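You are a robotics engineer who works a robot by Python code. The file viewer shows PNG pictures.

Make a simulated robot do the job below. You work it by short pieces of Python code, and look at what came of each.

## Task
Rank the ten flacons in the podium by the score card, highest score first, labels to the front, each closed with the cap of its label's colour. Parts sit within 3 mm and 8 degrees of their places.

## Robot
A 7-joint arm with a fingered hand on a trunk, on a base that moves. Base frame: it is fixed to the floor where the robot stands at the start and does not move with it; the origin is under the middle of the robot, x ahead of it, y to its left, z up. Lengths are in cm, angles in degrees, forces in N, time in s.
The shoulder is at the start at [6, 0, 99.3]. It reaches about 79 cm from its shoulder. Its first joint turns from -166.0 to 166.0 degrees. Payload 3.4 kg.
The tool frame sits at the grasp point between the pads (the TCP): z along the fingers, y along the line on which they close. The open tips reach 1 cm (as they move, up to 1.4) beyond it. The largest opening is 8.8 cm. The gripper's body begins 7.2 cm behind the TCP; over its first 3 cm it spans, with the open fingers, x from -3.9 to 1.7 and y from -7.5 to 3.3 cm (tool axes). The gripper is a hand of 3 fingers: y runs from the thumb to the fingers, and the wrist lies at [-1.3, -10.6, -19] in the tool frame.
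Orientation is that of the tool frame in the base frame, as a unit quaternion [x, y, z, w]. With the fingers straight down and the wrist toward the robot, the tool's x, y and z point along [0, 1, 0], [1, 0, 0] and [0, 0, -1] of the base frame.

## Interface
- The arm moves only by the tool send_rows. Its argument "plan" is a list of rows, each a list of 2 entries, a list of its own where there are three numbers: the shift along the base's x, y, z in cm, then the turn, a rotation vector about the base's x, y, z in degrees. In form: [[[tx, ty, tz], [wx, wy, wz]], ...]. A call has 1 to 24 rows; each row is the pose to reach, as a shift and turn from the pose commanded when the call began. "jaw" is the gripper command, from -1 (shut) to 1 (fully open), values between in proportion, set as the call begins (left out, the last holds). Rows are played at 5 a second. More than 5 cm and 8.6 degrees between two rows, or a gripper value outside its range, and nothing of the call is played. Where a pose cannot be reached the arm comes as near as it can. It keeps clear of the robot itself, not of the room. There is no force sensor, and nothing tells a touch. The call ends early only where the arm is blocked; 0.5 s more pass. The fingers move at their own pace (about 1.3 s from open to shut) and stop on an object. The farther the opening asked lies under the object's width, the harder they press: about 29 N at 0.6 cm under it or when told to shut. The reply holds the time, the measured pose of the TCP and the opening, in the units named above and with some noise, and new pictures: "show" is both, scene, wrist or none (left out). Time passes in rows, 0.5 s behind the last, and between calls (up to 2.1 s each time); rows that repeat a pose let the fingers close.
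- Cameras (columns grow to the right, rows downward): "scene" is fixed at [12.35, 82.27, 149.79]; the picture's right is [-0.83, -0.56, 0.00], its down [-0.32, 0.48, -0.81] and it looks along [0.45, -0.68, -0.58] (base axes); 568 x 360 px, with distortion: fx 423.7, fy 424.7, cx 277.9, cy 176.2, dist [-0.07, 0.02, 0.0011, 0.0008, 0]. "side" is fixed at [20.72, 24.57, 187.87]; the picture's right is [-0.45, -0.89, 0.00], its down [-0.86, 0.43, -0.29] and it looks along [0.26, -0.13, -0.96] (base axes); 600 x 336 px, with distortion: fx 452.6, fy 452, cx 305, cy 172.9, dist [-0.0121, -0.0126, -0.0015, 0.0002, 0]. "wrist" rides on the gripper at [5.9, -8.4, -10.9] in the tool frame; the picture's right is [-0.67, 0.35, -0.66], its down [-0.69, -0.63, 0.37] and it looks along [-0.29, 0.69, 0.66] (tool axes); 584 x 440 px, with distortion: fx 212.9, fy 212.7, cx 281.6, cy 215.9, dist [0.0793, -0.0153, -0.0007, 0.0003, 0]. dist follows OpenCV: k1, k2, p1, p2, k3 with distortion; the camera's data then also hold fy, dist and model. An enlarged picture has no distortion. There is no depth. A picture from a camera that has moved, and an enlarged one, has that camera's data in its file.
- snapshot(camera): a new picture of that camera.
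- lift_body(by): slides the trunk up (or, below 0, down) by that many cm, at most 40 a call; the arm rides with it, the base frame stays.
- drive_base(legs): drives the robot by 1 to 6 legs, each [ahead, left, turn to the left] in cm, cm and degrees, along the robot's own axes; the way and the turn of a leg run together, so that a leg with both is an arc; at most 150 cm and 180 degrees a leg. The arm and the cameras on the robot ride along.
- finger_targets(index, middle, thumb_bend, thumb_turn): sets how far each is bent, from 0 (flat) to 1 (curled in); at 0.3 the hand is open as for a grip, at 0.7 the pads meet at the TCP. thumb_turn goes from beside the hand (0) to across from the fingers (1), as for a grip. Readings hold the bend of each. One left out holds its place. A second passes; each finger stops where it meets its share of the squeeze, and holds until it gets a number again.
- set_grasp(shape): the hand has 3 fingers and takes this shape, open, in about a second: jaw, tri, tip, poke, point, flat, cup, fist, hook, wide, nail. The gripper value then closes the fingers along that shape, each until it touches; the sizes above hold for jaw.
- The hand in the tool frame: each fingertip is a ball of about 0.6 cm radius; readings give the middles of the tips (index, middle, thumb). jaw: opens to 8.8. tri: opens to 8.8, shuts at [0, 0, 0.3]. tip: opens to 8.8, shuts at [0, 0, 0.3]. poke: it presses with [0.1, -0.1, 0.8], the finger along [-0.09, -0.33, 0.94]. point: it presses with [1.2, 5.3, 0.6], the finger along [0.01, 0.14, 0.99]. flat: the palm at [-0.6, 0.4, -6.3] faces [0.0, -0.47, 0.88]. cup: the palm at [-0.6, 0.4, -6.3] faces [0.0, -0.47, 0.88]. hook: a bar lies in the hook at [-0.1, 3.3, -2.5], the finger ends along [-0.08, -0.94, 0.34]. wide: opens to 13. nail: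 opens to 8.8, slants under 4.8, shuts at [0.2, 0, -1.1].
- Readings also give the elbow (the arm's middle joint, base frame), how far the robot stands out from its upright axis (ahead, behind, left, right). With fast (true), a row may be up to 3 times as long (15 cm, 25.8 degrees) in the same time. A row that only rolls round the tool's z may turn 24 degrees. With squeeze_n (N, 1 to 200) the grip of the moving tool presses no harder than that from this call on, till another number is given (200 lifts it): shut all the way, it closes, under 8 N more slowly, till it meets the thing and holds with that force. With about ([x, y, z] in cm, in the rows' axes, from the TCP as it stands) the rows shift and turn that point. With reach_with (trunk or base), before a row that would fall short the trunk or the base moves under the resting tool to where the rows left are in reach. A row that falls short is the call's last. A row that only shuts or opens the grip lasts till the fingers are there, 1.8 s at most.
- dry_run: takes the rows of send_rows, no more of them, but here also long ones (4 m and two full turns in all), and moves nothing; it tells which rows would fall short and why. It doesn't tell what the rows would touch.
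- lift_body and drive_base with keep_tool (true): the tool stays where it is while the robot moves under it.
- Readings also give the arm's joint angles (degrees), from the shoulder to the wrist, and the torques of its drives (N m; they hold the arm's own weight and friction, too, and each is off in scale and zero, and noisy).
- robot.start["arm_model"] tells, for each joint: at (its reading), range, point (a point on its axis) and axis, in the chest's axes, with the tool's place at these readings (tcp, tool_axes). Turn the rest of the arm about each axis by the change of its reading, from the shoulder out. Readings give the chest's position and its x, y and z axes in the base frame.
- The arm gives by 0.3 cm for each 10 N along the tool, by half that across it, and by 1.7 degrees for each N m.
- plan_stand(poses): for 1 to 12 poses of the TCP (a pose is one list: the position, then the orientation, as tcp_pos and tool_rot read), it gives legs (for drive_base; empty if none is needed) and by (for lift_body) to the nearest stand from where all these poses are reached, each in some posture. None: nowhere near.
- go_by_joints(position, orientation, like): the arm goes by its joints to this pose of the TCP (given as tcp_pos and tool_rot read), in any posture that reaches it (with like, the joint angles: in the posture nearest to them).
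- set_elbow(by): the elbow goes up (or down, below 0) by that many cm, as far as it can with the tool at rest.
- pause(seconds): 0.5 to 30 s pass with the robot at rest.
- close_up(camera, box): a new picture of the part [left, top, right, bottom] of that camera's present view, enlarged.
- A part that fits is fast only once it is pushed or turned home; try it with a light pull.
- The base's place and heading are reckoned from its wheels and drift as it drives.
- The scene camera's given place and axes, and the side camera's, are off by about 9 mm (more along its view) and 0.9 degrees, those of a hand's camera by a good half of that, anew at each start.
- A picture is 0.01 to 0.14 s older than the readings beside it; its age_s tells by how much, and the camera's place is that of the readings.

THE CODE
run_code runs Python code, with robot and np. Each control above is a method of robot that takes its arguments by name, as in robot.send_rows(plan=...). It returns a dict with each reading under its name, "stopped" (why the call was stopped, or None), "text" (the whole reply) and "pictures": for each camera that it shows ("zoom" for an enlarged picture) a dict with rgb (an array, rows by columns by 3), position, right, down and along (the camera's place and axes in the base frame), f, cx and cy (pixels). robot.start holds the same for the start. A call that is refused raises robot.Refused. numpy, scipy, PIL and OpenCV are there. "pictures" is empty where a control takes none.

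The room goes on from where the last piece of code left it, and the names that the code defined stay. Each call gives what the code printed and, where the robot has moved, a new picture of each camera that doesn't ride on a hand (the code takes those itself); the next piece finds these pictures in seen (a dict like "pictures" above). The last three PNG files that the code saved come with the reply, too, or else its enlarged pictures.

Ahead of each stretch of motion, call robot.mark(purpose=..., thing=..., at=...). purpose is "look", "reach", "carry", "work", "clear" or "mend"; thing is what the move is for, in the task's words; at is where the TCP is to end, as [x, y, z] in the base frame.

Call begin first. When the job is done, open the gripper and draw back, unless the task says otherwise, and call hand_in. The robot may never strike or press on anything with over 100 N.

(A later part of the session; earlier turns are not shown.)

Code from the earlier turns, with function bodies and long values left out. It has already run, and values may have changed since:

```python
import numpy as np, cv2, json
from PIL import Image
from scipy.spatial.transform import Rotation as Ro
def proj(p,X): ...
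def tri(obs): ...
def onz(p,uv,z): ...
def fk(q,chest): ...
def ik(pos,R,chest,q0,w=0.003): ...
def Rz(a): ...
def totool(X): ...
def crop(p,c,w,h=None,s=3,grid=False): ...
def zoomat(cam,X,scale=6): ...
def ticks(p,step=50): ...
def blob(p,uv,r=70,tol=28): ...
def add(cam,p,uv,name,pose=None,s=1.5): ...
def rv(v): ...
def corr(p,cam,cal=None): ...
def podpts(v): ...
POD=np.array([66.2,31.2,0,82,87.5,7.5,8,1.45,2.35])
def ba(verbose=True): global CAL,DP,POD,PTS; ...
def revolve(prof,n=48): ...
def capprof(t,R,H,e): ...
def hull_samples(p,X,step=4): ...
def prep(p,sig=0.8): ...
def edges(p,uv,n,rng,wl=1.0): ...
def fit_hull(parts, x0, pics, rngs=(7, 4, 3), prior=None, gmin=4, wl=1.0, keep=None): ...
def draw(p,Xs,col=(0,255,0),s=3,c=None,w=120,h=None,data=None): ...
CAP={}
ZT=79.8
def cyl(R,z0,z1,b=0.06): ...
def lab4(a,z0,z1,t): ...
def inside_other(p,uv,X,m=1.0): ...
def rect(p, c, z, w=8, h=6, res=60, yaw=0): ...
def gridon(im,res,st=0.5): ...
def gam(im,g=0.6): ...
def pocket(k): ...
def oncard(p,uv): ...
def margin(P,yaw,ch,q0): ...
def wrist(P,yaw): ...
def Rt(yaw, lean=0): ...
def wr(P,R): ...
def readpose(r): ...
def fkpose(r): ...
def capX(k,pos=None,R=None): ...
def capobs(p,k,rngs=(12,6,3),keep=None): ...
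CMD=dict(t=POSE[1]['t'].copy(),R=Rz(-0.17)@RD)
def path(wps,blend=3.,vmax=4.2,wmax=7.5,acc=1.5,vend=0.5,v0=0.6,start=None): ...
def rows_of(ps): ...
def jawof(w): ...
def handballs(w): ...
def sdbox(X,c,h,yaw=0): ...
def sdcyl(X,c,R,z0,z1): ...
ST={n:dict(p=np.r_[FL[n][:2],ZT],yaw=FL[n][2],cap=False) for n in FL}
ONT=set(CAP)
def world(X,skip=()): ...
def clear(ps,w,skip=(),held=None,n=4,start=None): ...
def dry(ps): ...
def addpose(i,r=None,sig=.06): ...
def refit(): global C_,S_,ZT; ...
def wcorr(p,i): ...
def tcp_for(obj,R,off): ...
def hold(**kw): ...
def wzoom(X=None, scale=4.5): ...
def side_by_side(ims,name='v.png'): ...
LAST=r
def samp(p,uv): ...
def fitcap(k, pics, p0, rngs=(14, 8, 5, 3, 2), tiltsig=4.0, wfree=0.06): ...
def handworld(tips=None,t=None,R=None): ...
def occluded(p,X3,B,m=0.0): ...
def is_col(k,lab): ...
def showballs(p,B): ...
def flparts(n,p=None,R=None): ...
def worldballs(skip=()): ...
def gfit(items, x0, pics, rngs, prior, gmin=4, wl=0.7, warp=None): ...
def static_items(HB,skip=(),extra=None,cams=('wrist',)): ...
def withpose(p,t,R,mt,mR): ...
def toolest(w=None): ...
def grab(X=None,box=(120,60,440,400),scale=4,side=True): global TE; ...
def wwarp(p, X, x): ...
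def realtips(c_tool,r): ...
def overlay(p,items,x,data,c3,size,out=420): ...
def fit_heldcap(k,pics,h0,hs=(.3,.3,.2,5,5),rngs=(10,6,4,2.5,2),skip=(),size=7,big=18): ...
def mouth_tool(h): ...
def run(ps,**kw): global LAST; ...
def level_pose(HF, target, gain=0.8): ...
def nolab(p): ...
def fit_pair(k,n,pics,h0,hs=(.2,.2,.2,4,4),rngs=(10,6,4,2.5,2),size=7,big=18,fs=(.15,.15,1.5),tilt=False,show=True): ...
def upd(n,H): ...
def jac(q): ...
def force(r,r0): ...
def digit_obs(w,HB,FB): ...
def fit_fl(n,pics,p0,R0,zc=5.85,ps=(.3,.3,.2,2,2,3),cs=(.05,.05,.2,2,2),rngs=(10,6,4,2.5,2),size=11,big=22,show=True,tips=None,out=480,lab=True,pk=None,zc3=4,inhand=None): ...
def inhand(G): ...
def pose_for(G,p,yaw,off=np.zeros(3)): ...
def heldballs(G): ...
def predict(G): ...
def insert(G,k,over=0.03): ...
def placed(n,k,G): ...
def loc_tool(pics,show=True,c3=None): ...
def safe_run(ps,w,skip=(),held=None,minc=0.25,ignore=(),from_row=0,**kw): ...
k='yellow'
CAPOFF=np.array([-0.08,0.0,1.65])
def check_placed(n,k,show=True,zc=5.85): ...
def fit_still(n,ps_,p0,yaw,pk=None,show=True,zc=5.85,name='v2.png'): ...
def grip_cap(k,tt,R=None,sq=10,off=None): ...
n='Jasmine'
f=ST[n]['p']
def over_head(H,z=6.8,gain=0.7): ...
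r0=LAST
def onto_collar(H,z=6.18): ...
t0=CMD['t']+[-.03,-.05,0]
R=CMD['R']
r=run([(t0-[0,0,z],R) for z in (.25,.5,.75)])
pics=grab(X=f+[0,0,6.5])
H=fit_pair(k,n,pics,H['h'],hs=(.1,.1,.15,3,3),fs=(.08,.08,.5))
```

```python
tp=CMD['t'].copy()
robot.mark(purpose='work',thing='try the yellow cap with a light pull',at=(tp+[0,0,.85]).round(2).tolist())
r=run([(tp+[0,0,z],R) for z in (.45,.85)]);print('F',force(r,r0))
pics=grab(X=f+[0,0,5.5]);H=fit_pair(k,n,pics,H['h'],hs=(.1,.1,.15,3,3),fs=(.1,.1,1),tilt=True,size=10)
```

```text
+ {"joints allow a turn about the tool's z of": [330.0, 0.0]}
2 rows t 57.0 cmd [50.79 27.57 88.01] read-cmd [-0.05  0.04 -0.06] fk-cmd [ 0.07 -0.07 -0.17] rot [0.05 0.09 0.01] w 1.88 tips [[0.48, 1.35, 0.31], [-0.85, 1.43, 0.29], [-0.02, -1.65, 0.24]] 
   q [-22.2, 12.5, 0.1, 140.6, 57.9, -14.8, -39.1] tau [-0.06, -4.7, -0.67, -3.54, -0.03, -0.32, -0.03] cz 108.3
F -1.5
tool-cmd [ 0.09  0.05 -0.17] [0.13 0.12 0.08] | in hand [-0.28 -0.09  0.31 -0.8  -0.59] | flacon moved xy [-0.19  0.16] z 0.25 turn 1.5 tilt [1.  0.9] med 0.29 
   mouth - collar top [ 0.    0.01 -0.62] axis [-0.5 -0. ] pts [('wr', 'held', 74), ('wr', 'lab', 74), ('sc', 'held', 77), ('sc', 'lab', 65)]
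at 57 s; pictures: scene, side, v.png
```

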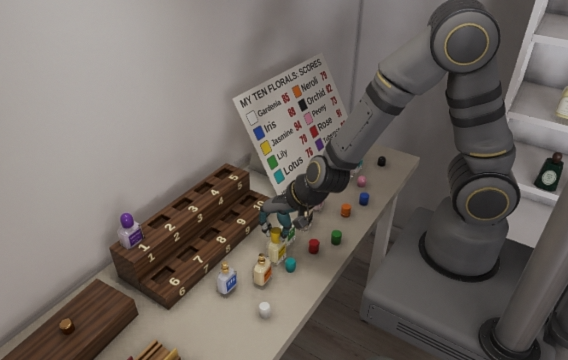

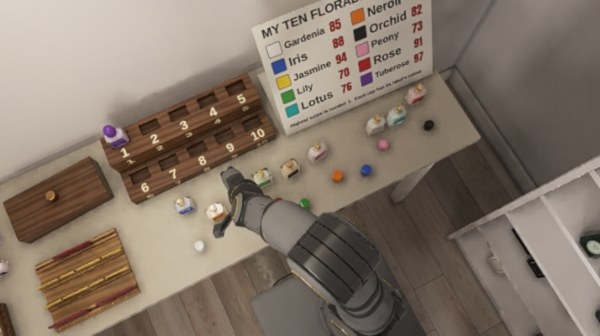

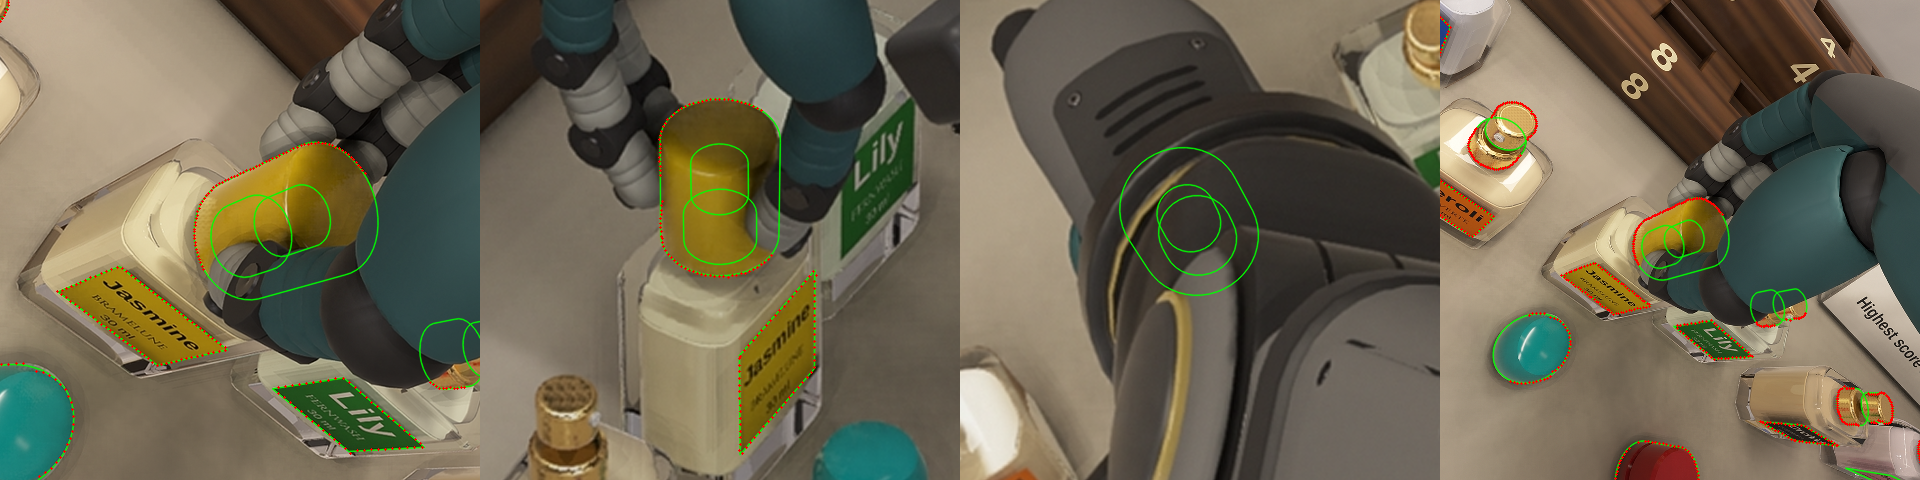

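```python
def asG(H): return dict(p=H['fp'],R=H['fR'],t=H['t'],Rt=H['R'])
def carry_path(G,k,lift=10.3,vias=()):
    g,Rp=pose_for(G,pocket(k)+[0,0,.55],POD[2],np.array([.12,0.02,-.05]))
    top=max(CMD['t'][2]+lift,g[2]+1.6) if k<=5 else CMD['t'][2]+lift
    return path([(np.r_[CMD['t'][:2],top+.6],CMD['R'],4)]+list(vias)+[(np.r_[g[:2],top],Rp,3),(g,Rp)],vmax=3.8,acc=1.1,vend=.4,v0=.4),g
G0=asG(H);ONT.discard(k);ST[n]['cap']=True
ps,g=carry_path(G0,2)
robot.mark(purpose='carry',thing='Jasmine flacon to place 2',at=(g-[0,0,1.9]).round(2).tolist())
r=safe_run(ps,2.4,[n],held=heldballs(G0),from_row=1,ignore=('table',))
pics=grab(X=pocket(2)+[0,0,4.5],box=(100,60,440,420))
G=fit_fl(n,pics,*predict(G0),zc=5.88,cs=(.03,.03,.1,1,1),pk=2,zc3=4,size=12,tips=realtips(H['h'],1.21))
```

```text
13 every row is in reach [(0.6, 'podup', 11, 84), (1.53, 'teal', 0, 90), (1.74, 'table', 0, 93), (2.05, 'Lily', 0, 94), (2.57, 'wall', 11, 15)]
  + {"joints allow a turn about the tool's z of": [40.0, -30.0]}
13 rows t 60.9 cmd [73.85 39.71 97.12] read-cmd [-0.    0.15  0.04] fk-cmd [ 0.05 -0.1   0.  ] rot [-0.15 -0.14 -0.21] w 1.84 tips [[0.48, 1.35, 0.31], [-0.85, 1.43, 0.29], [0.09, -1.6, 0.23]] 
   q [-20.7, 48.1, 9.3, 61.9, 143.3, -40.9, -131.8] tau [0.49, -9.41, 0.49, -5.02, -0.25, 0.34, 0.0] cz 108.26
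tool-cmd [ 0.12  0.12 -0.18] [-0.06  0.04 -0.04] | flacon [73.81 39.57 89.59] yaw -0.6 lean [0.  0.2] sd [0.01 0.01 0.02 0.27 0.15 0.18] in hand [-0.21 -0.19  3.35] 
   cap off [0.01 0.  ] mouth z 5.94 tilt [-2.6 -4.2] med 0.1 pts [('wr', 'cap', 74), ('wr', 'lab', 112), ('sc', 'cap', 69), ('sc', 'lab', 110), ('si', 'lab', 6)] static 34 digits [(2, [-0.6, -0.0]), (3, [0.1, -0.2]), (4, [-0.0, 0.1])]
   base - pocket top [-0.09  0.14  0.56]
at 61 s; pictures: scene, side, v.png
```

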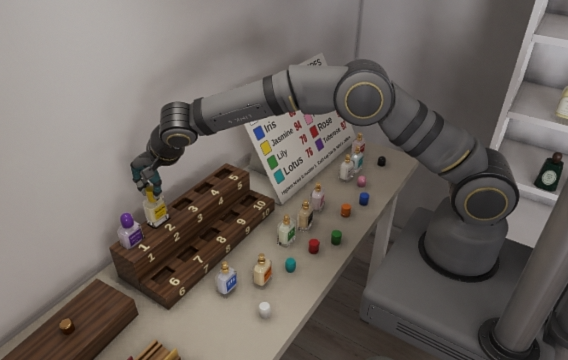

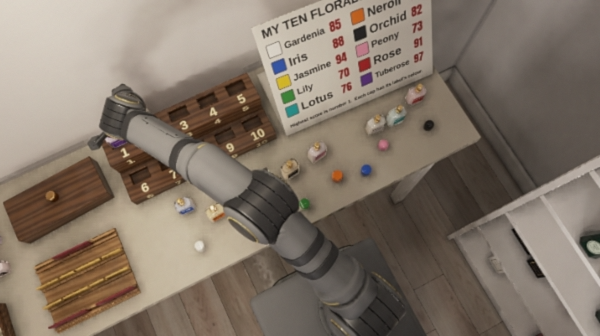

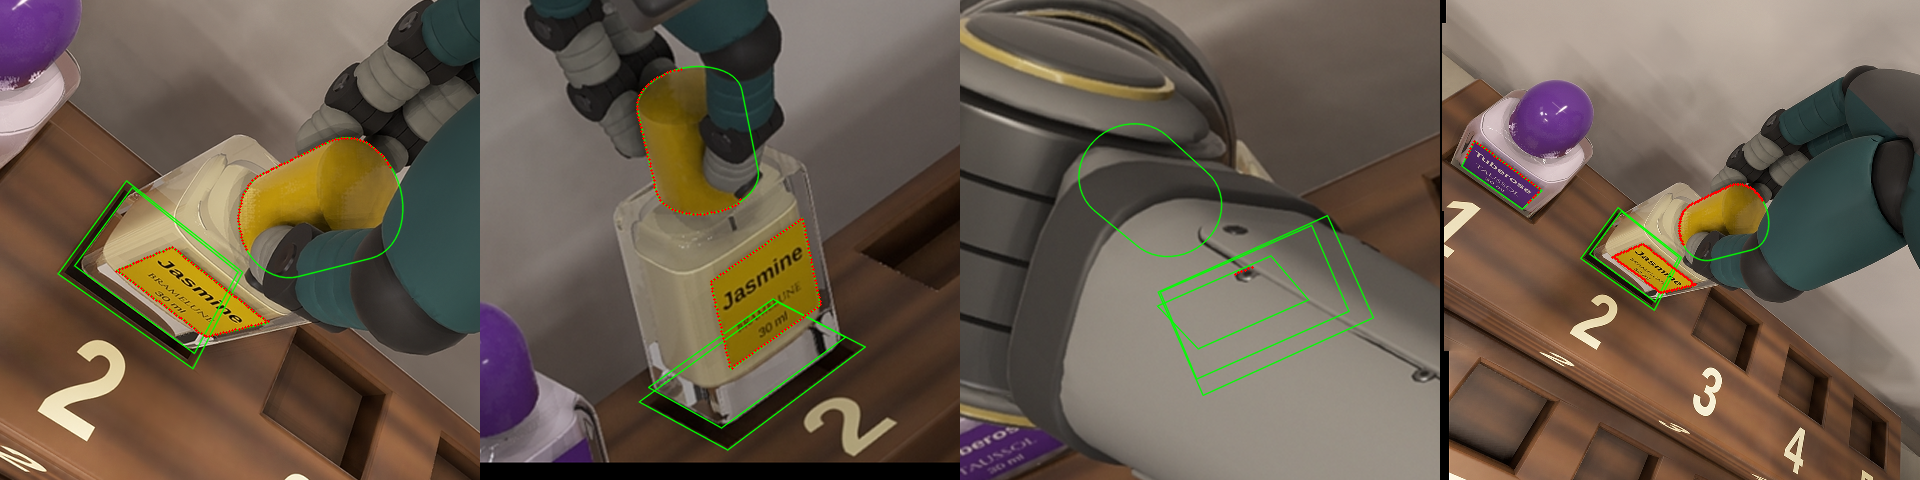

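```python
def do_insert(n,k,G,h):
    r0=LAST;r=run(insert(G,k,over=0.0));print('F',force(r,r0))
    pics=grab(X=pocket(k)+[0,0,3],box=(100,60,440,420))
    return fit_fl(n,pics,*predict(G),zc=5.88,cs=(.03,.03,.1,1,1),pk=k,zc3=4,size=12,tips=realtips(h,1.21),lab=True)
G2=do_insert(n,2,G,H['h'])
placed(n,2,G2)
k='red';c=np.r_[CAP[k][:2],ZT]
for yw in (45,55,65):
    R=Rt(yw);g=tcp_for(c,R,CAPOFF)
    ps=path([(CMD['t']+[0,0,5],CMD['R'],3),(g+[1,1,12],R,6),(g+[0,0,3],R)],vmax=4.8,acc=2)
    f=ST['Rose']['p']
    chain=ps+[(g,R),(g+[0,0,11],R),(f+[0,0,12],Rt(0)),(f+[0,0,7],Rt(0)),(f+[0,0,18],Rt(0)),(pocket(3)+[0,0,9],Rt(0)),(pocket(3)+[0,0,6],Rt(0))]
    print(yw,len(ps),dry(chain),clear(ps+[(g,R)],4.4,[k]))
```

```text
+ {"joints allow a turn about the tool's z of": [40.0, -30.0]}
5 rows t 62.6 cmd [73.93 39.54 95.21] read-cmd [ 0.05 -0.01  0.04] fk-cmd [ 0.15 -0.15  0.03] rot [ 0.04  0.15 -0.21] w 1.79 tips [[0.48, 1.35, 0.31], [-0.85, 1.43, 0.29], [0.05, -1.77, 0.24]] 
   q [-19.9, 49.7, 9.6, 62.7, 142.6, -38.4, -131.5] tau [0.58, -8.21, 0.23, -4.89, -0.21, 0.1, -0.05] cz 108.26
F 1.6
tool-cmd [ 0.19  0.06 -0.09] [-0.07 -0.1  -0.02] | flacon [73.92 39.34 87.72] yaw 0.1 lean [0.6 0.1] sd [0.01 0.01 0.02 0.27 0.17 0.18] in hand [-0.26 -0.19  3.4 ] 
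   cap off [0.01 0.01] mouth z 5.92 tilt [-1.8 -3.2] med 0.11 pts [('wr', 'cap', 75), ('wr', 'lab', 113), ('sc', 'cap', 69), ('sc', 'lab', 108), ('si', 'lab', 4)] static 40 digits [(2, [-0.9, -0.3]), (3, [-0.1, -0.4]), (4, [0.2, 0.1])]
   base - pocket top [ 0.02 -0.09 -1.31]
45 12 would fall short: row 14, 15, 16, 17, 18 (row 14: joint 4 at its end (1 is at the shoulder); short by 7.3 cm and 0.0 degrees; another posture of the arm reaches the last pose; with reach_with the robot looks for a place from which the rows are in reach)
fingertips at the last pose, as now bent (base frame): [[75.3, 32.6, 94.6], [75.4, 31.2, 94.6], [72.3, 32.1, 94.7]] [(0.6, 'table', 12, 11), (0.87, 'Jasmine', 0, 38), (1.13, 'Lily', 12, 15), (1.52, 'green', 12, 35)]
55 13 would fall short: row 10, 11, 12, 13, 14, 15, 16, 17, 18, 19 (row 10: joint 7 at its end (1 is at the shoulder); short by 2.3 cm and 6.0 degrees; another posture of the arm reaches the last pose; with reach_with the robot looks for a place from which the rows are in reach)
fingertips at the last pose, as now bent (base frame): [[75.3, 32.6, 94.6], [75.4, 31.2, 94.6], [72.3, 32.1, 94.7]] [(0.6, 'table', 13, 11), (0.87, 'Jasmine', 0, 38), (1.26, 'green', 13, 35), (1.62, 'Lily', 13, 15)]
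65 14 would fall short: row 10, 11, 12, 13, 14, 15, 16, 17, 18, 19, 20 (row 10: joint 7 at its end (1 is at the shoulder); short by 3.1 cm and 8.0 degrees; another posture of the arm reaches the last pose; with reach_with the robot looks for a place from which the rows are in reach)
fingertips at the last pose, as now bent (base frame): [[75.3, 32.6, 94.6], [75.4, 31.2, 94.6], [72.3, 32.1, 94.7]] [(0.6, 'table', 14, 11), (0.87, 'Jasmine', 0, 38), (1.15, 'green', 14, 35), (1.96, 'wall', 0, 15)]
at 63 s; pictures: scene, side, v.png
```

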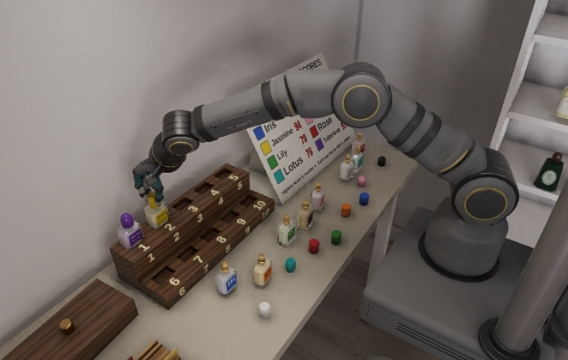

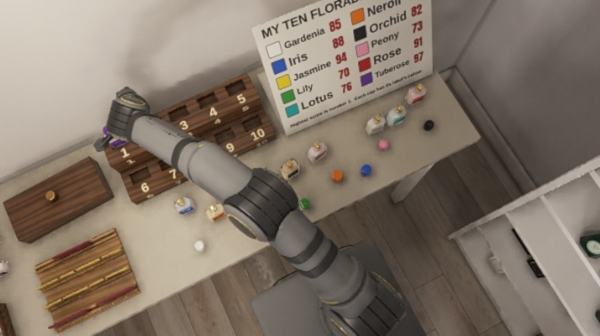

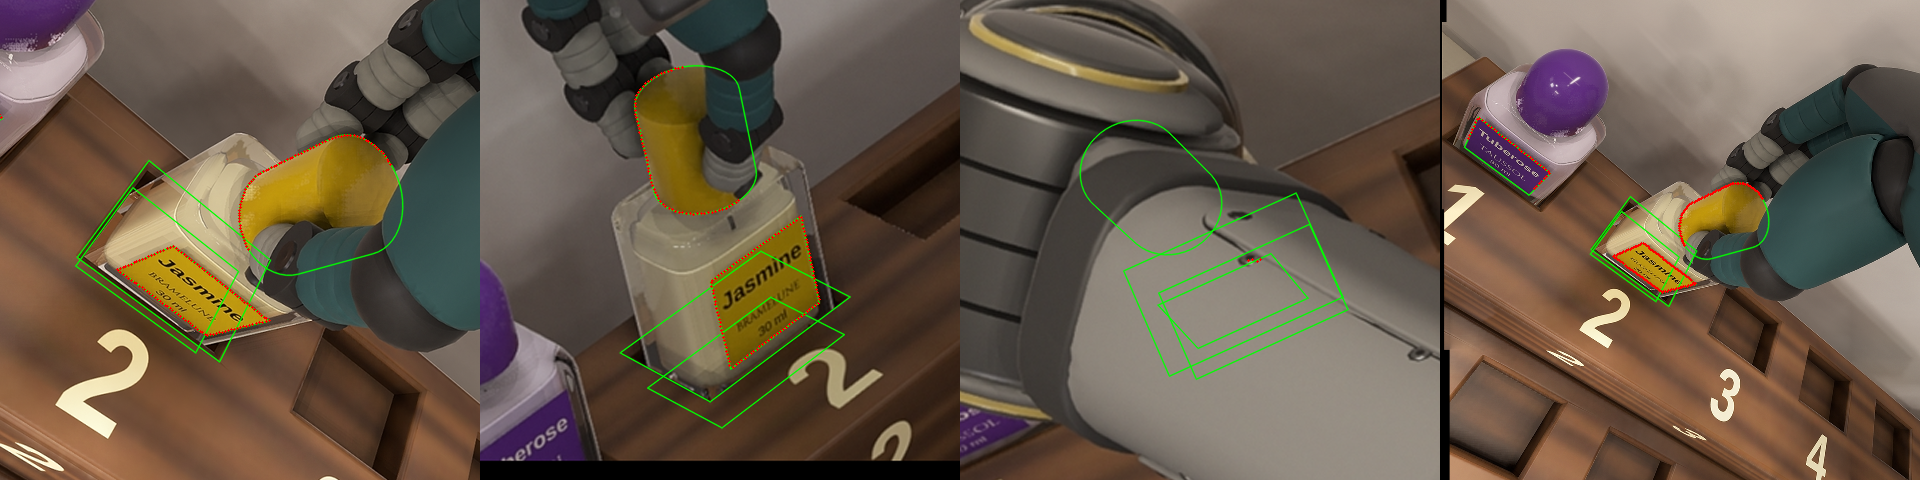

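```python
def short(ps):
    t=robot.dry_run(plan=rows_of(ps))['text'].split('\n')[0];return 'ok' if 'every row' in t else t[:150]
f=ST['Rose']['p']
def thin(ps,m): return [ps[i] for i in sorted(set(np.linspace(0,len(ps)-1,m).round().astype(int)))]
for yw,via in ((50,None),(50,((56,27,96),0)),(55,((54,26,95),0)),(55,((54,22,95),10)),(55,((56,18,95),0)),(-45,None),(-55,None)):
    R=Rt(yw);g=tcp_for(c,R,CAPOFF)
    ps=path([(CMD['t']+[0,0,5],CMD['R'],3)]+([(via[0],Rt(via[1]),6)] if via else [])+[(g+[1,1,12],R,6),(g+[0,0,3],R)],vmax=4.8,acc=2)
    tail=[(g,R),(g+[0,0,11],R),((52,8,93),Rt(yw*.6)),(f+[0,0,12],Rt(0)),(f+[0,0,7],Rt(0)),(f+[0,0,18],Rt(0)),(pocket(3)+[0,0,9],Rt(0)),(pocket(3)+[0,0,6],Rt(0))]
    tail=[(np.array(a,float),b) for a,b in tail];pp=thin(ps,14)
    print(yw,via,len(ps),len(pp),'|',short(pp+tail),'| +40:',short(pp+tail+[(pocket(3)+[-4,0,6],Rt(60))])[:40],'| -40:',short(pp+tail+[(pocket(3)+[-4,0,6],Rt(-50))])[:40],clear(ps+[(g,R)],4.4,[k],n=3))
```

```text
50 None 12 12 | would fall short: row 9, 10, 11, 12, 14, 15, 16, 17, 18, 19 (row 9: joint 7 at its end (1 is at the shoulder); short by 0.6 cm and 2.0 degrees; anothe | +40: would fall short: row 9, 10, 11, 12, 14, | -40: would fall short: row 9, 10, 11, 12, 14, [(0.6, 'table', 12, 11), (0.87, 'Jasmine', 0, 38), (1.36, 'Lily', 12, 15)]
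50 ((56, 27, 96), 0) 16 14 | would fall short: row 12, 13, 14, 15, 16, 17, 18, 19, 20, 21 (row 12: joint 7 at its end (1 is at the shoulder); short by 3.9 cm and 3.0 degrees; anot | +40: would fall short: row 12, 13, 14, 15, 16 | -40: would fall short: row 12, 13, 14, 15, 16 [(0.6, 'table', 16, 11), (0.87, 'Jasmine', 0, 38), (1.36, 'Lily', 16, 15)]
55 ((54, 26, 95), 0) 17 14 | would fall short: row 12, 13, 14, 15, 16, 17, 18, 19, 20, 21 (row 12: joint 7 at its end (1 is at the shoulder); short by 3.5 cm and 7.0 degrees; anot | +40: would fall short: row 12, 13, 14, 15, 16 | -40: would fall short: row 12, 13, 14, 15, 16 [(0.6, 'table', 17, 11), (0.87, 'Jasmine', 0, 38), (1.26, 'green', 17, 35)]
55 ((54, 22, 95), 10) 16 14 | would fall short: row 11, 12, 13, 14, 15, 16, 17, 18, 19, 20, 21 (row 11: joint 7 at its end (1 is at the shoulder); short by 1.0 cm and 7.0 degrees;  | +40: would fall short: row 11, 12, 13, 14, 15 | -40: would fall short: row 11, 12, 13, 14, 15 [(0.6, 'table', 16, 11), (0.87, 'Jasmine', 0, 38), (1.26, 'green', 16, 35)]
55 ((56, 18, 95), 0) 18 14 | would fall short: row 11, 12, 13, 14, 15, 16, 17, 18, 19, 20, 21 (row 11: joint 7 at its end (1 is at the shoulder); short by 0.4 cm and 2.0 degrees;  | +40: would fall short: row 11, 12, 13, 14, 15 | -40: would fall short: row 11, 12, 13, 14, 15 [(0.6, 'table', 18, 11), (0.87, 'Jasmine', 0, 38), (1.26, 'green', 18, 35)]
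-45 None 12 12 | would fall short: row 15, 16, 17, 18, 19 (row 15: joint 4 at its end (1 is at the shoulder); short by 11.7 cm and 15.0 degrees; another posture of the | +40: would fall short: row 15, 16, 17, 18, 19 | -40: would fall short: row 15, 16, 17, 18, 19 [(0.6, 'table', 12, 11), (0.87, 'Jasmine', 0, 38), (1.27, 'Orchid', 12, 15)]
-55 None 13 13 | would fall short: row 17, 18, 19, 20 (row 17: joint 7 at its end (1 is at the shoulder); short by 8.1 cm and 9.0 degrees; another posture of the arm r | +40: would fall short: row 17, 18, 19, 20, 22 | -40: would fall short: row 17, 18, 19, 20 (ro [(0.6, 'table', 13, 11), (0.87, 'Jasmine', 0, 38), (1.88, 'Orchid', 13, 15)]
at 63 s; pictures: scene, side
```

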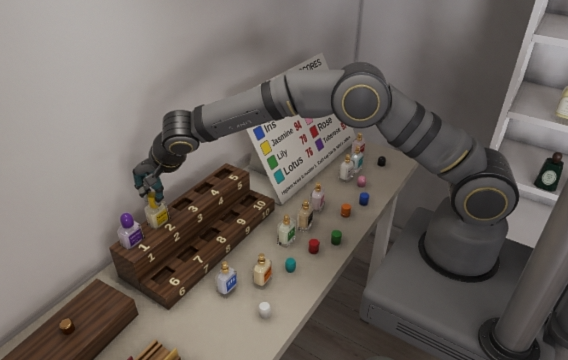

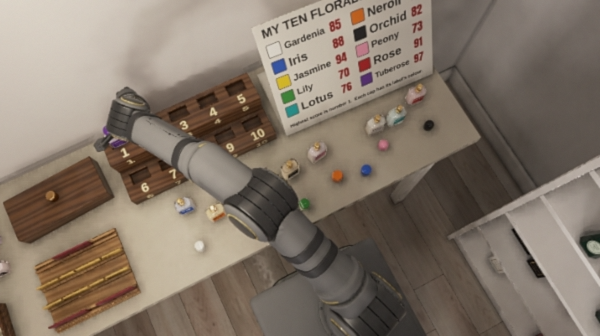

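```python
CH=np.array([10.1,16.42,108.25])
def jsim(t0,R0,q0,t1,R1,like,w=4.4,held=None):
    qa,e0=ik(t0,R0,CH,np.array(q0,float));qb,e1=ik(t1,R1,CH,np.array(like,float))
    ps=[fk(qa+(qb-qa)*u,CH)[:2] for u in np.linspace(0,1,13)[1:]]
    print(qa.round(0),qb.round(0),round(e0,2),round(e1,2));print([p.round(0).tolist() for p,R in ps[::2]],'max tilt',max(np.degrees(np.arccos(-R[2,2])) for p,R in ps).round(0))
    print(clear(ps,w,(),held,start=dict(t=t0,R=R0)));return qb
R=Rt(55);g=tcp_for(c,R,CAPOFF)
for a in ([-1,-1,6],[-4,-3,7]):
    qb=jsim(CMD['t']+a,CMD['R'],LAST['joint angles'],g+[0,0,11],R,[5,8,0,143,60,30,-115])
print(dry(path([(CMD['t']+[0,0,5.5],CMD['R'],2.5),(CMD['t']+[-4,-3,7],CMD['R'])])))
```

```text
[ -18.   42.   12.   65.  145.  -43. -136.] [   9.   -1.   -4.  144.   61.   39. -118.] 0.0 0.0
[[74.0, 35.0, 102.0], [75.0, 30.0, 103.0], [73.0, 25.0, 102.0], [69.0, 22.0, 100.0], [61.0, 21.0, 97.0], [51.0, 20.0, 94.0]] max tilt 24.0
[(1.56, 'wall', 1, 15), (4.45, 'Jasmine', 0, 11), (4.54, 'Lily', 11, 23), (5.89, 'Orchid', 10, 39)]
[ -16.   32.   11.   78.  146.  -39. -134.] [   9.   -1.   -4.  144.   61.   39. -118.] 0.0 0.0
[[71.0, 33.0, 103.0], [72.0, 28.0, 103.0], [70.0, 24.0, 102.0], [66.0, 22.0, 100.0], [59.0, 21.0, 97.0], [50.0, 20.0, 94.0]] max tilt 22.0
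[(4.57, 'Lily', 11, 23), (4.69, 'wall', 1, 15), (5.59, 'Jasmine', 0, 11), (6.07, 'Orchid', 10, 39)]
every row is in reach
at 63 s; pictures: scene, side
```

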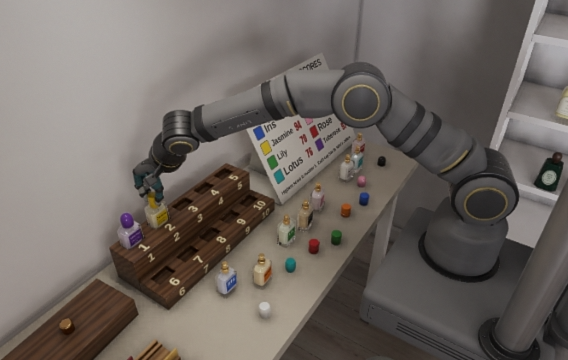

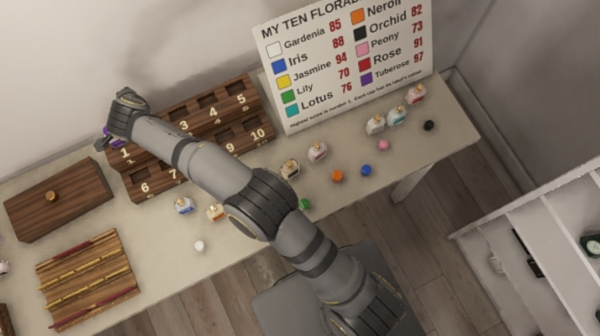

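```python
R=Rt(60);g=tcp_for(c,R,CAPOFF)
robot.mark(purpose='clear',thing='Jasmine flacon',at=(CMD['t']+[-6,-3,7]).round(2).tolist())
hold(jaw=jawof(4.4))
r=safe_run(path([(CMD['t']+[0,0,5.5],CMD['R'],2.5),(CMD['t']+[-6,-3,7],CMD['R'])],acc=2,vend=1.5),4.4)
qb=jsim(CMD['t'],CMD['R'],LAST['joint angles'],g+[0,0,12],R,[8,3,0,142,60,38,-122])
robot.mark(purpose='reach',thing='red cap',at=g.round(2).tolist())
r=robot.go_by_joints(position=(g+[0,0,12]).tolist(),orientation=Ro.from_matrix(R).as_quat().tolist(),like=qb.tolist());LAST=r
print(r['stopped'],r['time_s'],r['tcp_pos'],r['joint angles'],r['chest position'])
CMD['t'],CMD['R']=g+[0,0,12],R
if not r['stopped'] and np.linalg.norm(np.array(r['tcp_pos'])-CMD['t'])<0.5:
    r=safe_run(path([(g+[0,0,3],R)],acc=2,v0=1.2),4.4)
    pics=grab(X=c+[0,0,2]);tt,RR=loc_tool(pics)
    _=check_placed('Jasmine',2)
```

```text
+ {"joints allow a turn about the tool's z of": [40.0, -30.0]}
1 rows t 64.0 cmd [73.93 39.54 95.21] read-cmd [ 0.1   0.02 -0.14] fk-cmd [ 0.08 -0.18 -0.05] rot [-0.02  0.22 -0.17] w 4.35 tips [[0.49, 2.78, 0.3], [-0.89, 2.83, 0.32], [0.03, -2.89, 0.2]] 
   q [-19.9, 49.6, 9.6, 63.0, 142.5, -38.3, -131.4] tau [0.18, -8.7, 0.58, -4.71, -0.17, 0.2, 0.0] cz 108.26
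4 every row is in reach [(0.87, 'Jasmine', 0, 38), (1.96, 'wall', 0, 15), (4.75, 'Tuberose', 0, 11), (5.55, 'podup', 0, 39), (11.16, 'podlow', 0, 39)]
  + {"joints allow a turn about the tool's z of": [70.0, -30.0]}
4 rows t 65.3 cmd [ 67.93  36.54 102.21] read-cmd [-0.13 -0.05  0.15] fk-cmd [-0.04 -0.14  0.21] rot [ 0.08 -0.04 -0.17] w 4.37 tips [[0.49, 2.78, 0.3], [-0.89, 2.83, 0.32], [0.03, -2.89, 0.2]] 
   q [-12.5, 28.4, 17.0, 84.6, 140.7, -39.1, -129.3] tau [0.42, -7.13, 1.18, -4.55, -0.11, 0.13, -0.05] cz 108.26
[ -12.   29.   17.   85.  141.  -39. -129.] [  11.   -1.   -3.  141.   57.   44. -117.] 0.0 0.0
[[69.0, 34.0, 103.0], [70.0, 29.0, 103.0], [69.0, 26.0, 103.0], [65.0, 23.0, 101.0], [59.0, 22.0, 98.0], [50.0, 21.0, 95.0]] max tilt 22.0
[(5.59, 'Lily', 11, 23), (5.98, 'Jasmine', 0, 11), (6.28, 'wall', 1, 15), (6.93, 'Orchid', 10, 39)]
None 68.2 [45.19, 20.37, 93.75] [10.3, -0.7, -2.7, 140.7, 56.3, 43.6, -116.5] [10.1, 16.49, 108.23]
4 every row is in reach [(1.41, 'red', 3, 11), (1.85, 'green', 3, 39), (2.36, 'Lily', 3, 19), (3.55, 'teal', 3, 11), (3.6, 'table', 3, 11)]
  + {"joints allow a turn about the tool's z of": [10.0, -190.0]}
4 rows t 69.5 cmd [45.14 20.29 84.76] read-cmd [ 0.1  -0.07  0.14] fk-cmd [0.09 0.08 0.1 ] rot [-0.06  0.26 -0.  ] w 4.37 tips [[0.49, 2.78, 0.3], [-0.89, 2.83, 0.32], [0.03, -2.89, 0.2]] 
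   q [12.3, 18.8, -0.7, 140.9, 78.6, 36.1, -145.2] tau [0.37, -3.93, 0.18, -2.11, 0.17, 0.19, -0.03] cz 108.23
tool-cmd [ 0.11 -0.03  0.13] corr [-0.04 -0.01  0.02  0.02  0.15 -0.08] med 0.3 n 506
Jasmine base - pocket [ 0.04 -0.08 -1.32] yaw -0.5 lean [-0.  -0.4] cap off [ 0.03 -0.  ] mouth 5.83 tilt [ 0.2 -0. ] med 0.27 [('sc', 'cap', 119), ('sc', 'lab', 108), ('si', 'cap', 110), ('si', 'lab', 92)]
at 70 s; pictures: scene, side, v.png, v2.png
```

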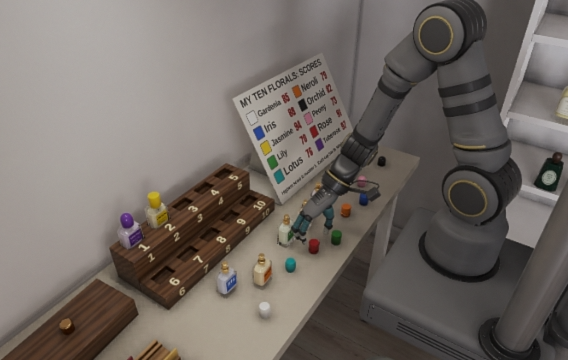

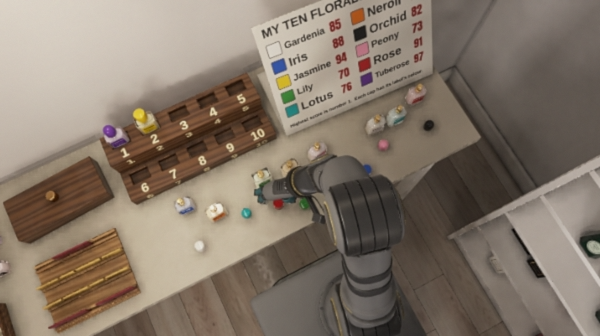

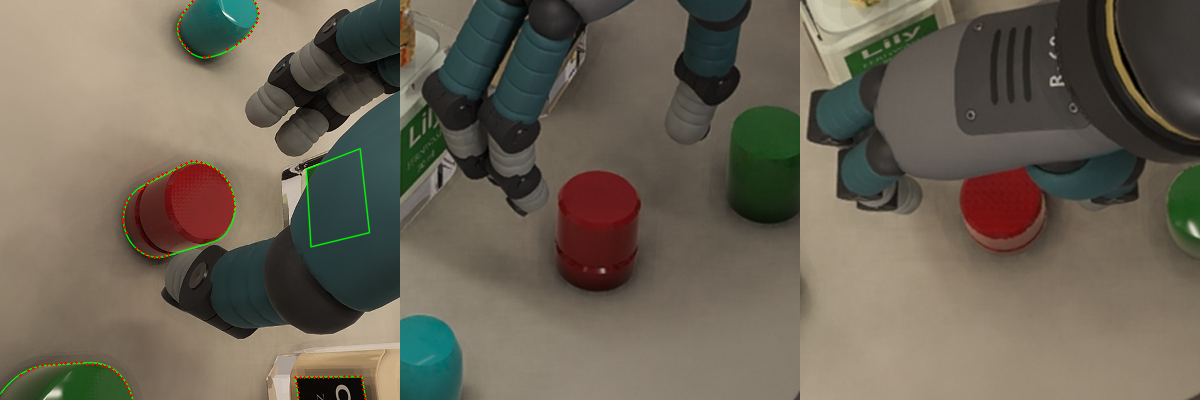

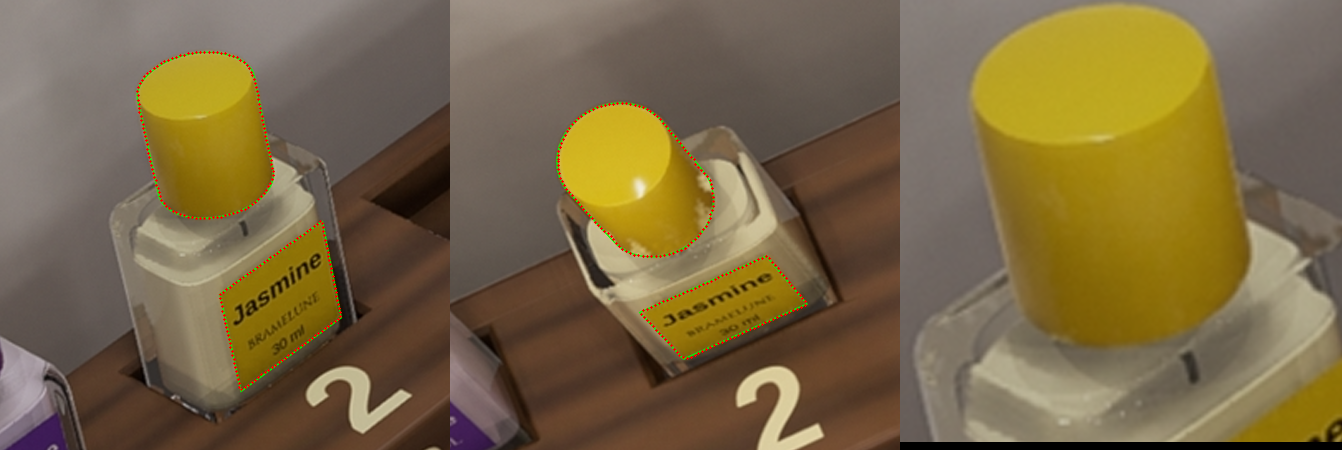

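```python
def to_head(k,n,HF,dyaw=22,vias=(),lift=11,off=(0.12,-0.05,0.02),tail_k=None):
    f=ST[n]['p'];Rf=Rt(ST[n]['yaw']+dyaw)
    g=tcp_for(f+[0,0,8.4],Rf,mouth_tool(HF['h']))-np.array(off)
    ps=path([(CMD['t']+[0.3,0,lift],CMD['R'],5)]+list(vias)+[(g+[0,0,2.5],Rf,3),(g,Rf)],vmax=4.6,acc=1.8)
    if tail_k:
        Rp=Rt(dyaw);tail=[(g-[0,0,3],Rf),(g+[0,0,8.5],Rf),(pocket(tail_k)+[0,0,10],Rp),(pocket(tail_k)+[0,0,6.1],Rp)]
        s=short(thin(ps,min(len(ps),19))+tail);print('chain',s,clear(tail[2:],4.4,(),start=dict(t=tail[2][0],R=Rp),n=3))
        if s!='ok': raise RuntimeError('chain')
    robot.mark(purpose='carry',thing=f'{k} cap onto the {n} flacon',at=(g-[0,0,2.5]).round(2).tolist())
    safe_run(ps,2.4,[k],held=[[0,0,0.4,1.3]],from_row=2)
    pics=grab(X=f+[0,0,7.5]);return fit_pair(k,n,pics,HF['h'],hs=(.1,.1,.1,1.5,1.5),fs=(.02,.02,.3))
CAPOFF=np.array([-0.08,0.0,1.8])
pics,HF=grip_cap('red',tt)
```

```text
4 every row is in reach [(0.62, 'table', 3, 11), (1.17, 'green', 3, 35), (2.04, 'Lily', 2, 15), (3.01, 'teal', 3, 18), (5.49, 'Orchid', 0, 39)]
  + {"joints allow a turn about the tool's z of": [20.0, -190.0]}
4 rows t 70.9 cmd [45.04 20.32 81.78] read-cmd [-0.03 -0.07  0.06] fk-cmd [0.2  0.07 0.08] rot [-0.05  0.13 -0.06] w 4.37 tips [[0.49, 2.78, 0.3], [-0.89, 2.83, 0.32], [0.03, -2.89, 0.2]] 
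   q [13.6, 26.2, 0.6, 139.5, 86.9, 34.9, -155.6] tau [0.05, -4.34, 0.38, -1.61, 0.13, 0.2, -0.05] cz 108.23
  + {"joints allow a turn about the tool's z of": [20.0, -190.0]}
1 rows t 72.6 cmd [45.04 20.32 81.78] read-cmd [-0.06 -0.04  0.04] fk-cmd [0.1 0.1 0. ] rot [-0.01  0.26 -0.08] w 1.92 tips [[0.45, 1.48, 0.28], [-0.89, 1.4, 0.29], [-0.1, -1.65, 0.22]] 
   q [13.6, 26.3, 0.6, 139.6, 87.0, 34.9, -155.7] tau [0.16, -4.57, 0.02, -1.95, 0.05, 0.28, 0.03] cz 108.22
tool corr [ 0.08 -0.01 -0.02  0.04  0.15 -0.  ] tool-cmd [0.1  0.   0.01] | in hand [-0.08 -0.    0.37 -0.04 -1.92] sd [0.01 0.01 0.01 0.55 0.4 ] med 0.43 
   mouth [45.23 20.26 80.12] axis [-1.3  0.9] pts [('wrist', 'held', 69), ('wrist', 'teal', 47), ('wrist', 'white', 10), ('wrist', 'green', 87), ('wrist', 'Iris', 27), ('wrist', 'Iris', 5), ('wrist', 'Iris', 8), ('wrist', 'Neroli', 35), ('wrist', 'Neroli', 32), ('wrist', 'Neroli', 47), ('wrist', 'Orchid', 56), ('wrist', 'Orchid', 93), ('scene', 'held', 68), ('side', 'held', 32)]
at 73 s; pictures: scene, side, v.png
```

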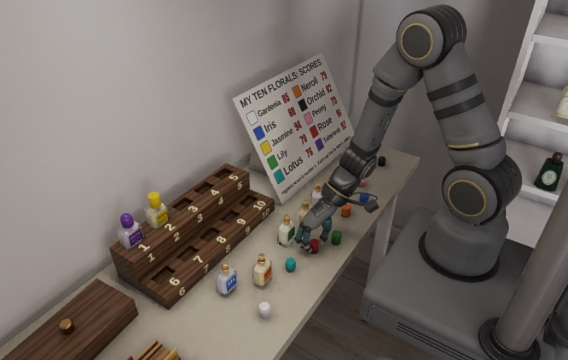

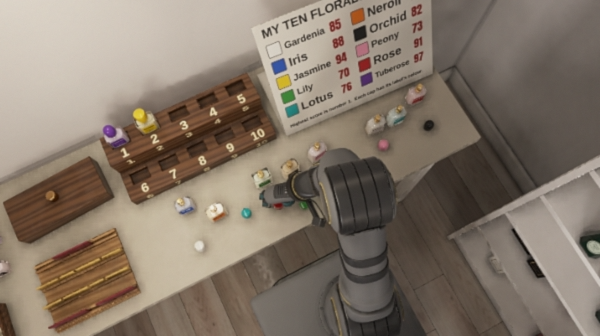

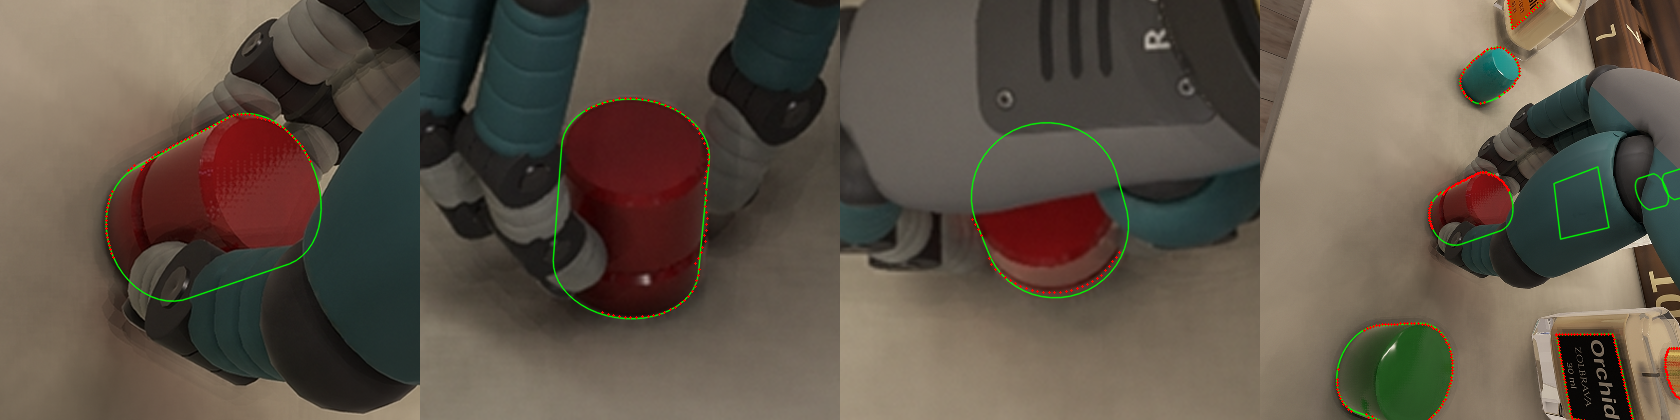

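```python
n='Rose';k='red';HF['h'][3:]*=0.5
H=to_head(k,n,HF,vias=[((50,5,93),Rt(45),10)],tail_k=3)
```

```text
chain ok [(1.9, 'wall', 0, 15), (3.64, 'Jasmine', 1, 11), (5.05, 'podup', 1, 11)]
14 every row is in reach [(0.45, 'Rose', 11, 84), (3.09, 'Lotus', 8, 84), (3.11, 'Gardenia', 7, 84), (3.43, 'Lily', 0, 19), (3.71, 'Peony', 4, 84)]
  + {"joints allow a turn about the tool's z of": [170.0, -30.0]}
14 rows t 76.6 cmd [ 54.23 -22.62  90.16] read-cmd [-0.04 -0.08  0.03] fk-cmd [ 0.05  0.01 -0.05] rot [0.06 0.05 0.05] w 1.84 tips [[0.49, 1.39, 0.31], [-0.89, 1.4, 0.29], [-0.17, -1.71, 0.33]] 
   q [43.9, 55.7, -22.2, 64.9, 61.6, 65.7, -103.1] tau [0.07, -8.87, -1.82, -4.03, 0.38, 0.0, -0.05] cz 108.27
tool-cmd [0.14 0.01 0.  ] [-0.04  0.3   0.12] | in hand [-0.12 -0.08  0.35 -2.38 -2.21] | flacon moved xy [ 0.01 -0.02] z 0.0 turn 0.2 tilt [ 0. -0.] med 0.27 
   mouth - collar top [0.   0.   1.91] axis [-2.5  1.3] pts [('wr', 'held', 81), ('wr', 'col', 61), ('wr', 'lab', 67), ('sc', 'held', 77), ('sc', 'noz', 15), ('sc', 'col', 41), ('sc', 'lab', 28), ('si', 'held', 86), ('si', 'col', 46)]
at 77 s; pictures: scene, side, v.png
```

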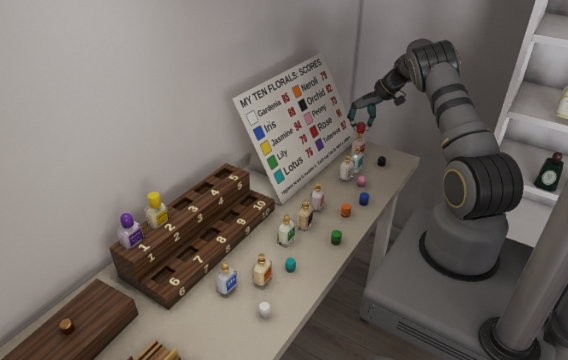

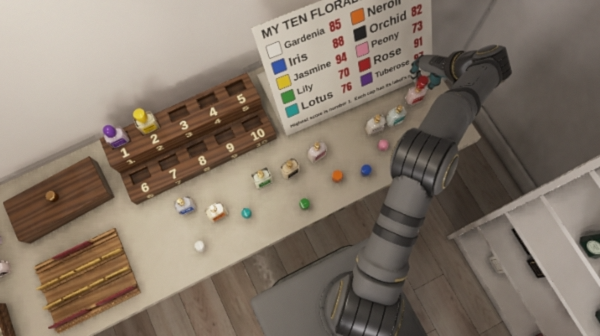

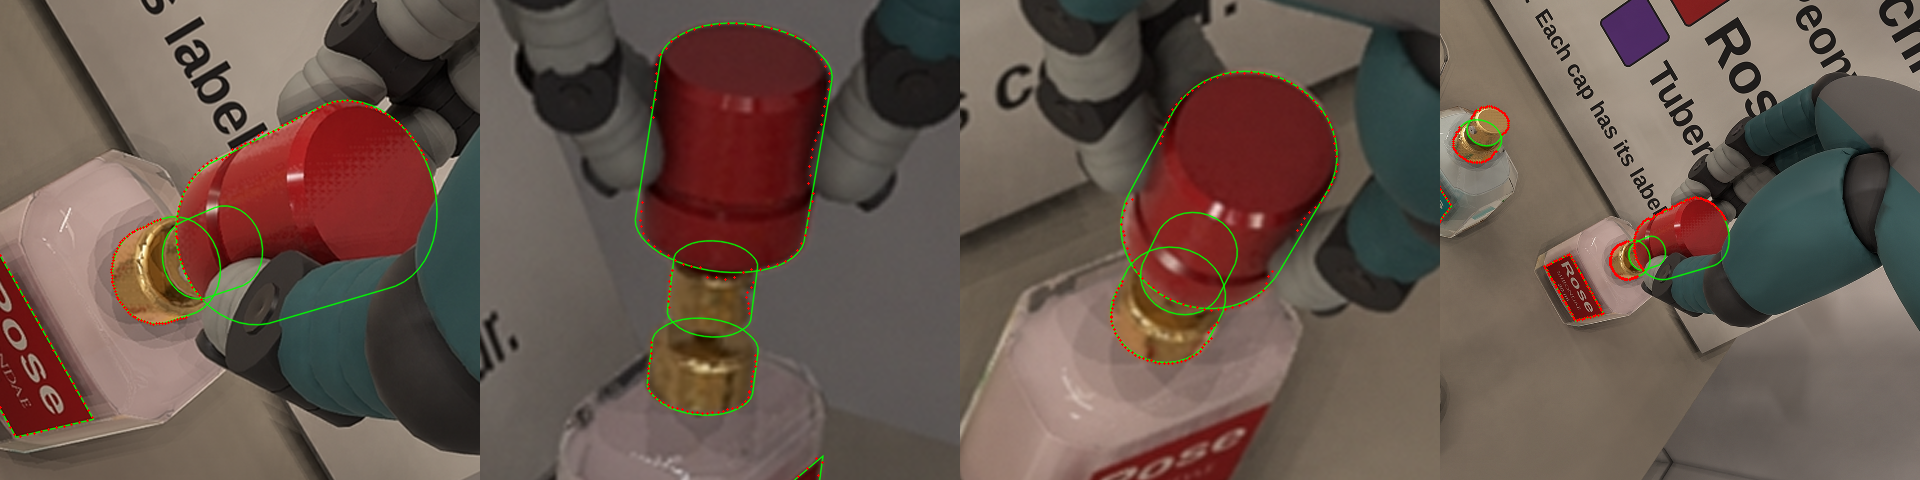

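```python
def put_on(k,n,H,start=0,gain=0.7,press=0.45):
    global HL,RREF
    f=ST[n]['p'];HL=H
    def look(z,**kw):
        global HL
        pics=grab(X=f+[0,0,z]);a=dict(hs=(.1,.1,.12,2,2),fs=(.06,.06,.5));a.update(kw);HL=fit_pair(k,n,pics,HL['h'],**a);return HL['mouth']-HL['top']
    robot.mark(purpose='work',thing=f'press the {k} cap onto the {n} flacon',at=np.r_[CMD['t'][:2],ZT+7.2].round(2).tolist())
    if start<=0:
        RREF=LAST;r=run(over_head(HL,gain=gain));F=force(r,RREF);print('F',F);e=look(6.5)
        if np.hypot(*e[:2])>0.24 or not 0.1<e[2]<0.55 or F>3.5: print('CHECK after head');return None
    if start<=1:
        r=run(onto_collar(HL));F=force(r,RREF);print('F',F);e=look(6.5)
        if e[2]>-0.17 or F>3.5: print('CHECK after collar');return None
    if start<=2:
        e=HL['mouth']-HL['top'];t0=CMD['t']-np.r_[np.clip(e[:2],-.06,.06),0];R=CMD['R'];d=e[2]+0.63+press
        r=run([(t0-[0,0,d*u],R) for u in (.35,.7,1)]);F=force(r,RREF);print('F',F);e=look(6.5,hs=(.1,.1,.15,3,3))
        if e[2]>-0.53 or F<4: print('CHECK after press');return None
    if start<=3:
        tp=CMD['t'].copy();R=CMD['R']
        robot.mark(purpose='work',thing=f'try the {k} cap with a light pull',at=(tp+[0,0,.95]).round(2).tolist())
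        r=run([(tp+[0,0,z],R) for z in (.5,press+.5)]);print('F',force(r,RREF));e=look(5.5,hs=(.1,.1,.15,3,3),fs=(.15,.15,1.5),tilt=True,size=10)
        if e[2]>-0.5 or HL['fp'][2]-ZT<0.12: print('CHECK after pull');return None
    print('cap fast');return HL
H=put_on(k,n,H)
```

```text
+ {"joints allow a turn about the tool's z of": [160.0, -20.0]}
5 rows t 78.0 cmd [ 54.28 -22.64  88.55] read-cmd [0.05 0.08 0.04] fk-cmd [ 0.08 -0.01 -0.11] rot [-0.12  0.04 -0.01] w 1.84 tips [[0.49, 1.39, 0.31], [-0.89, 1.4, 0.29], [0.05, -1.71, 0.34]] 
   q [44.0, 58.8, -22.1, 62.1, 60.7, 65.8, -101.4] tau [0.33, -8.49, -1.99, -4.34, 0.33, 0.01, 0.02] cz 108.27
F 0.3
tool-cmd [0.22 0.06 0.01] [-0.05  0.22  0.09] | in hand [-0.12 -0.05  0.38 -1.61 -0.23] | flacon moved xy [ 0.02 -0.03] z 0.0 turn 0.2 tilt [-0. -0.] med 0.27 
   mouth - collar top [0.07 0.1  0.27] axis [ 0.4 -1.1] pts [('wr', 'held', 75), ('wr', 'col', 21), ('wr', 'lab', 71), ('sc', 'held', 76), ('sc', 'col', 32), ('sc', 'lab', 28), ('si', 'held', 83)]
  + {"joints allow a turn about the tool's z of": [160.0, -20.0]}
3 rows t 79.1 cmd [ 54.21 -22.74  87.96] read-cmd [0.09 0.04 0.05] fk-cmd [ 0.16  0.09 -0.05] rot [-0.13 -0.04  0.07] w 1.87 tips [[0.49, 1.39, 0.31], [-0.86, 1.3, 0.31], [0.08, -1.67, 0.3]] 
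   q [44.2, 59.4, -21.8, 62.0, 60.9, 65.4, -101.9] tau [0.37, -8.49, -1.8, -3.9, 0.34, 0.01, -0.05] cz 108.27
F 0.6
tool-cmd [0.19 0.07 0.03] [-0.01  0.22  0.  ] | in hand [-0.07 -0.07  0.36 -2.37 -1.89] | flacon moved xy [ 0.01 -0.03] z 0.0 turn 0.0 tilt [ 0. -0.] med 0.25 
   mouth - collar top [-0.03  0.03 -0.28] axis [-0.9  0.3] pts [('wr', 'held', 75), ('wr', 'lab', 73), ('sc', 'held', 71), ('sc', 'col', 11), ('sc', 'lab', 28), ('si', 'held', 82)]
  + {"joints allow a turn about the tool's z of": [160.0, -20.0]}
3 rows t 80.2 cmd [ 54.24 -22.77  87.17] read-cmd [ 0.03 -0.03  0.32] fk-cmd [0.11 0.04 0.28] rot [-0.2  -0.12  0.03] w 1.8 tips [[0.49, 1.39, 0.31], [-0.86, 1.3, 0.31], [-0.08, -1.69, 0.3]] 
   q [44.4, 60.1, -21.5, 61.8, 61.1, 64.9, -102.3] tau [0.2, -7.0, -1.96, -2.62, -0.08, -0.3, -0.13] cz 108.34
F 4.1
tool-cmd [0.2  0.1  0.34] [ 0.01  0.23 -0.  ] | in hand [-0.09 -0.06  0.27 -2.63 -2.9 ] | flacon moved xy [ 0.02 -0.04] z -0.0 turn 0.1 tilt [ 0. -0.] med 0.25 
   mouth - collar top [ 0.03 -0.01 -0.67] axis [-1.5  1.3] pts [('wr', 'held', 78), ('wr', 'lab', 75), ('sc', 'held', 75), ('sc', 'lab', 28), ('si', 'held', 82)]
  + {"joints allow a turn about the tool's z of": [160.0, -20.0]}
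2 rows t 81.1 cmd [ 54.24 -22.77  88.12] read-cmd [ 0.1  -0.11  0.07] fk-cmd [ 0.22 -0.07 -0.04] rot [-0.14 -0.05  0.07] w 1.83 tips [[0.42, 1.46, 0.32], [-1.02, 1.3, 0.34], [-0.02, -1.58, 0.36]] 
   q [44.4, 59.6, -21.7, 61.4, 60.7, 65.6, -101.6] tau [0.13, -9.45, -2.14, -4.58, 0.34, 0.13, 0.05] cz 108.35
F -1.1
tool-cmd [ 0.22 -0.03 -0.01] [-0.05  0.29 -0.07] | in hand [-0.13 -0.04  0.35 -2.18 -2.42] | flacon moved xy [ 0.3  -0.21] z 0.31 turn -0.8 tilt [-0.4 -5.2] med 0.29 
   mouth - collar top [ 0.37 -0.04 -0.43] axis [-0.8  0.8] pts [('wr', 'held', 76), ('wr', 'col', 14), ('wr', 'lab', 63), ('sc', 'held', 75), ('sc', 'lab', 28), ('si', 'held', 83)]
CHECK after pull
at 81 s; pictures: scene, side, v.png
```

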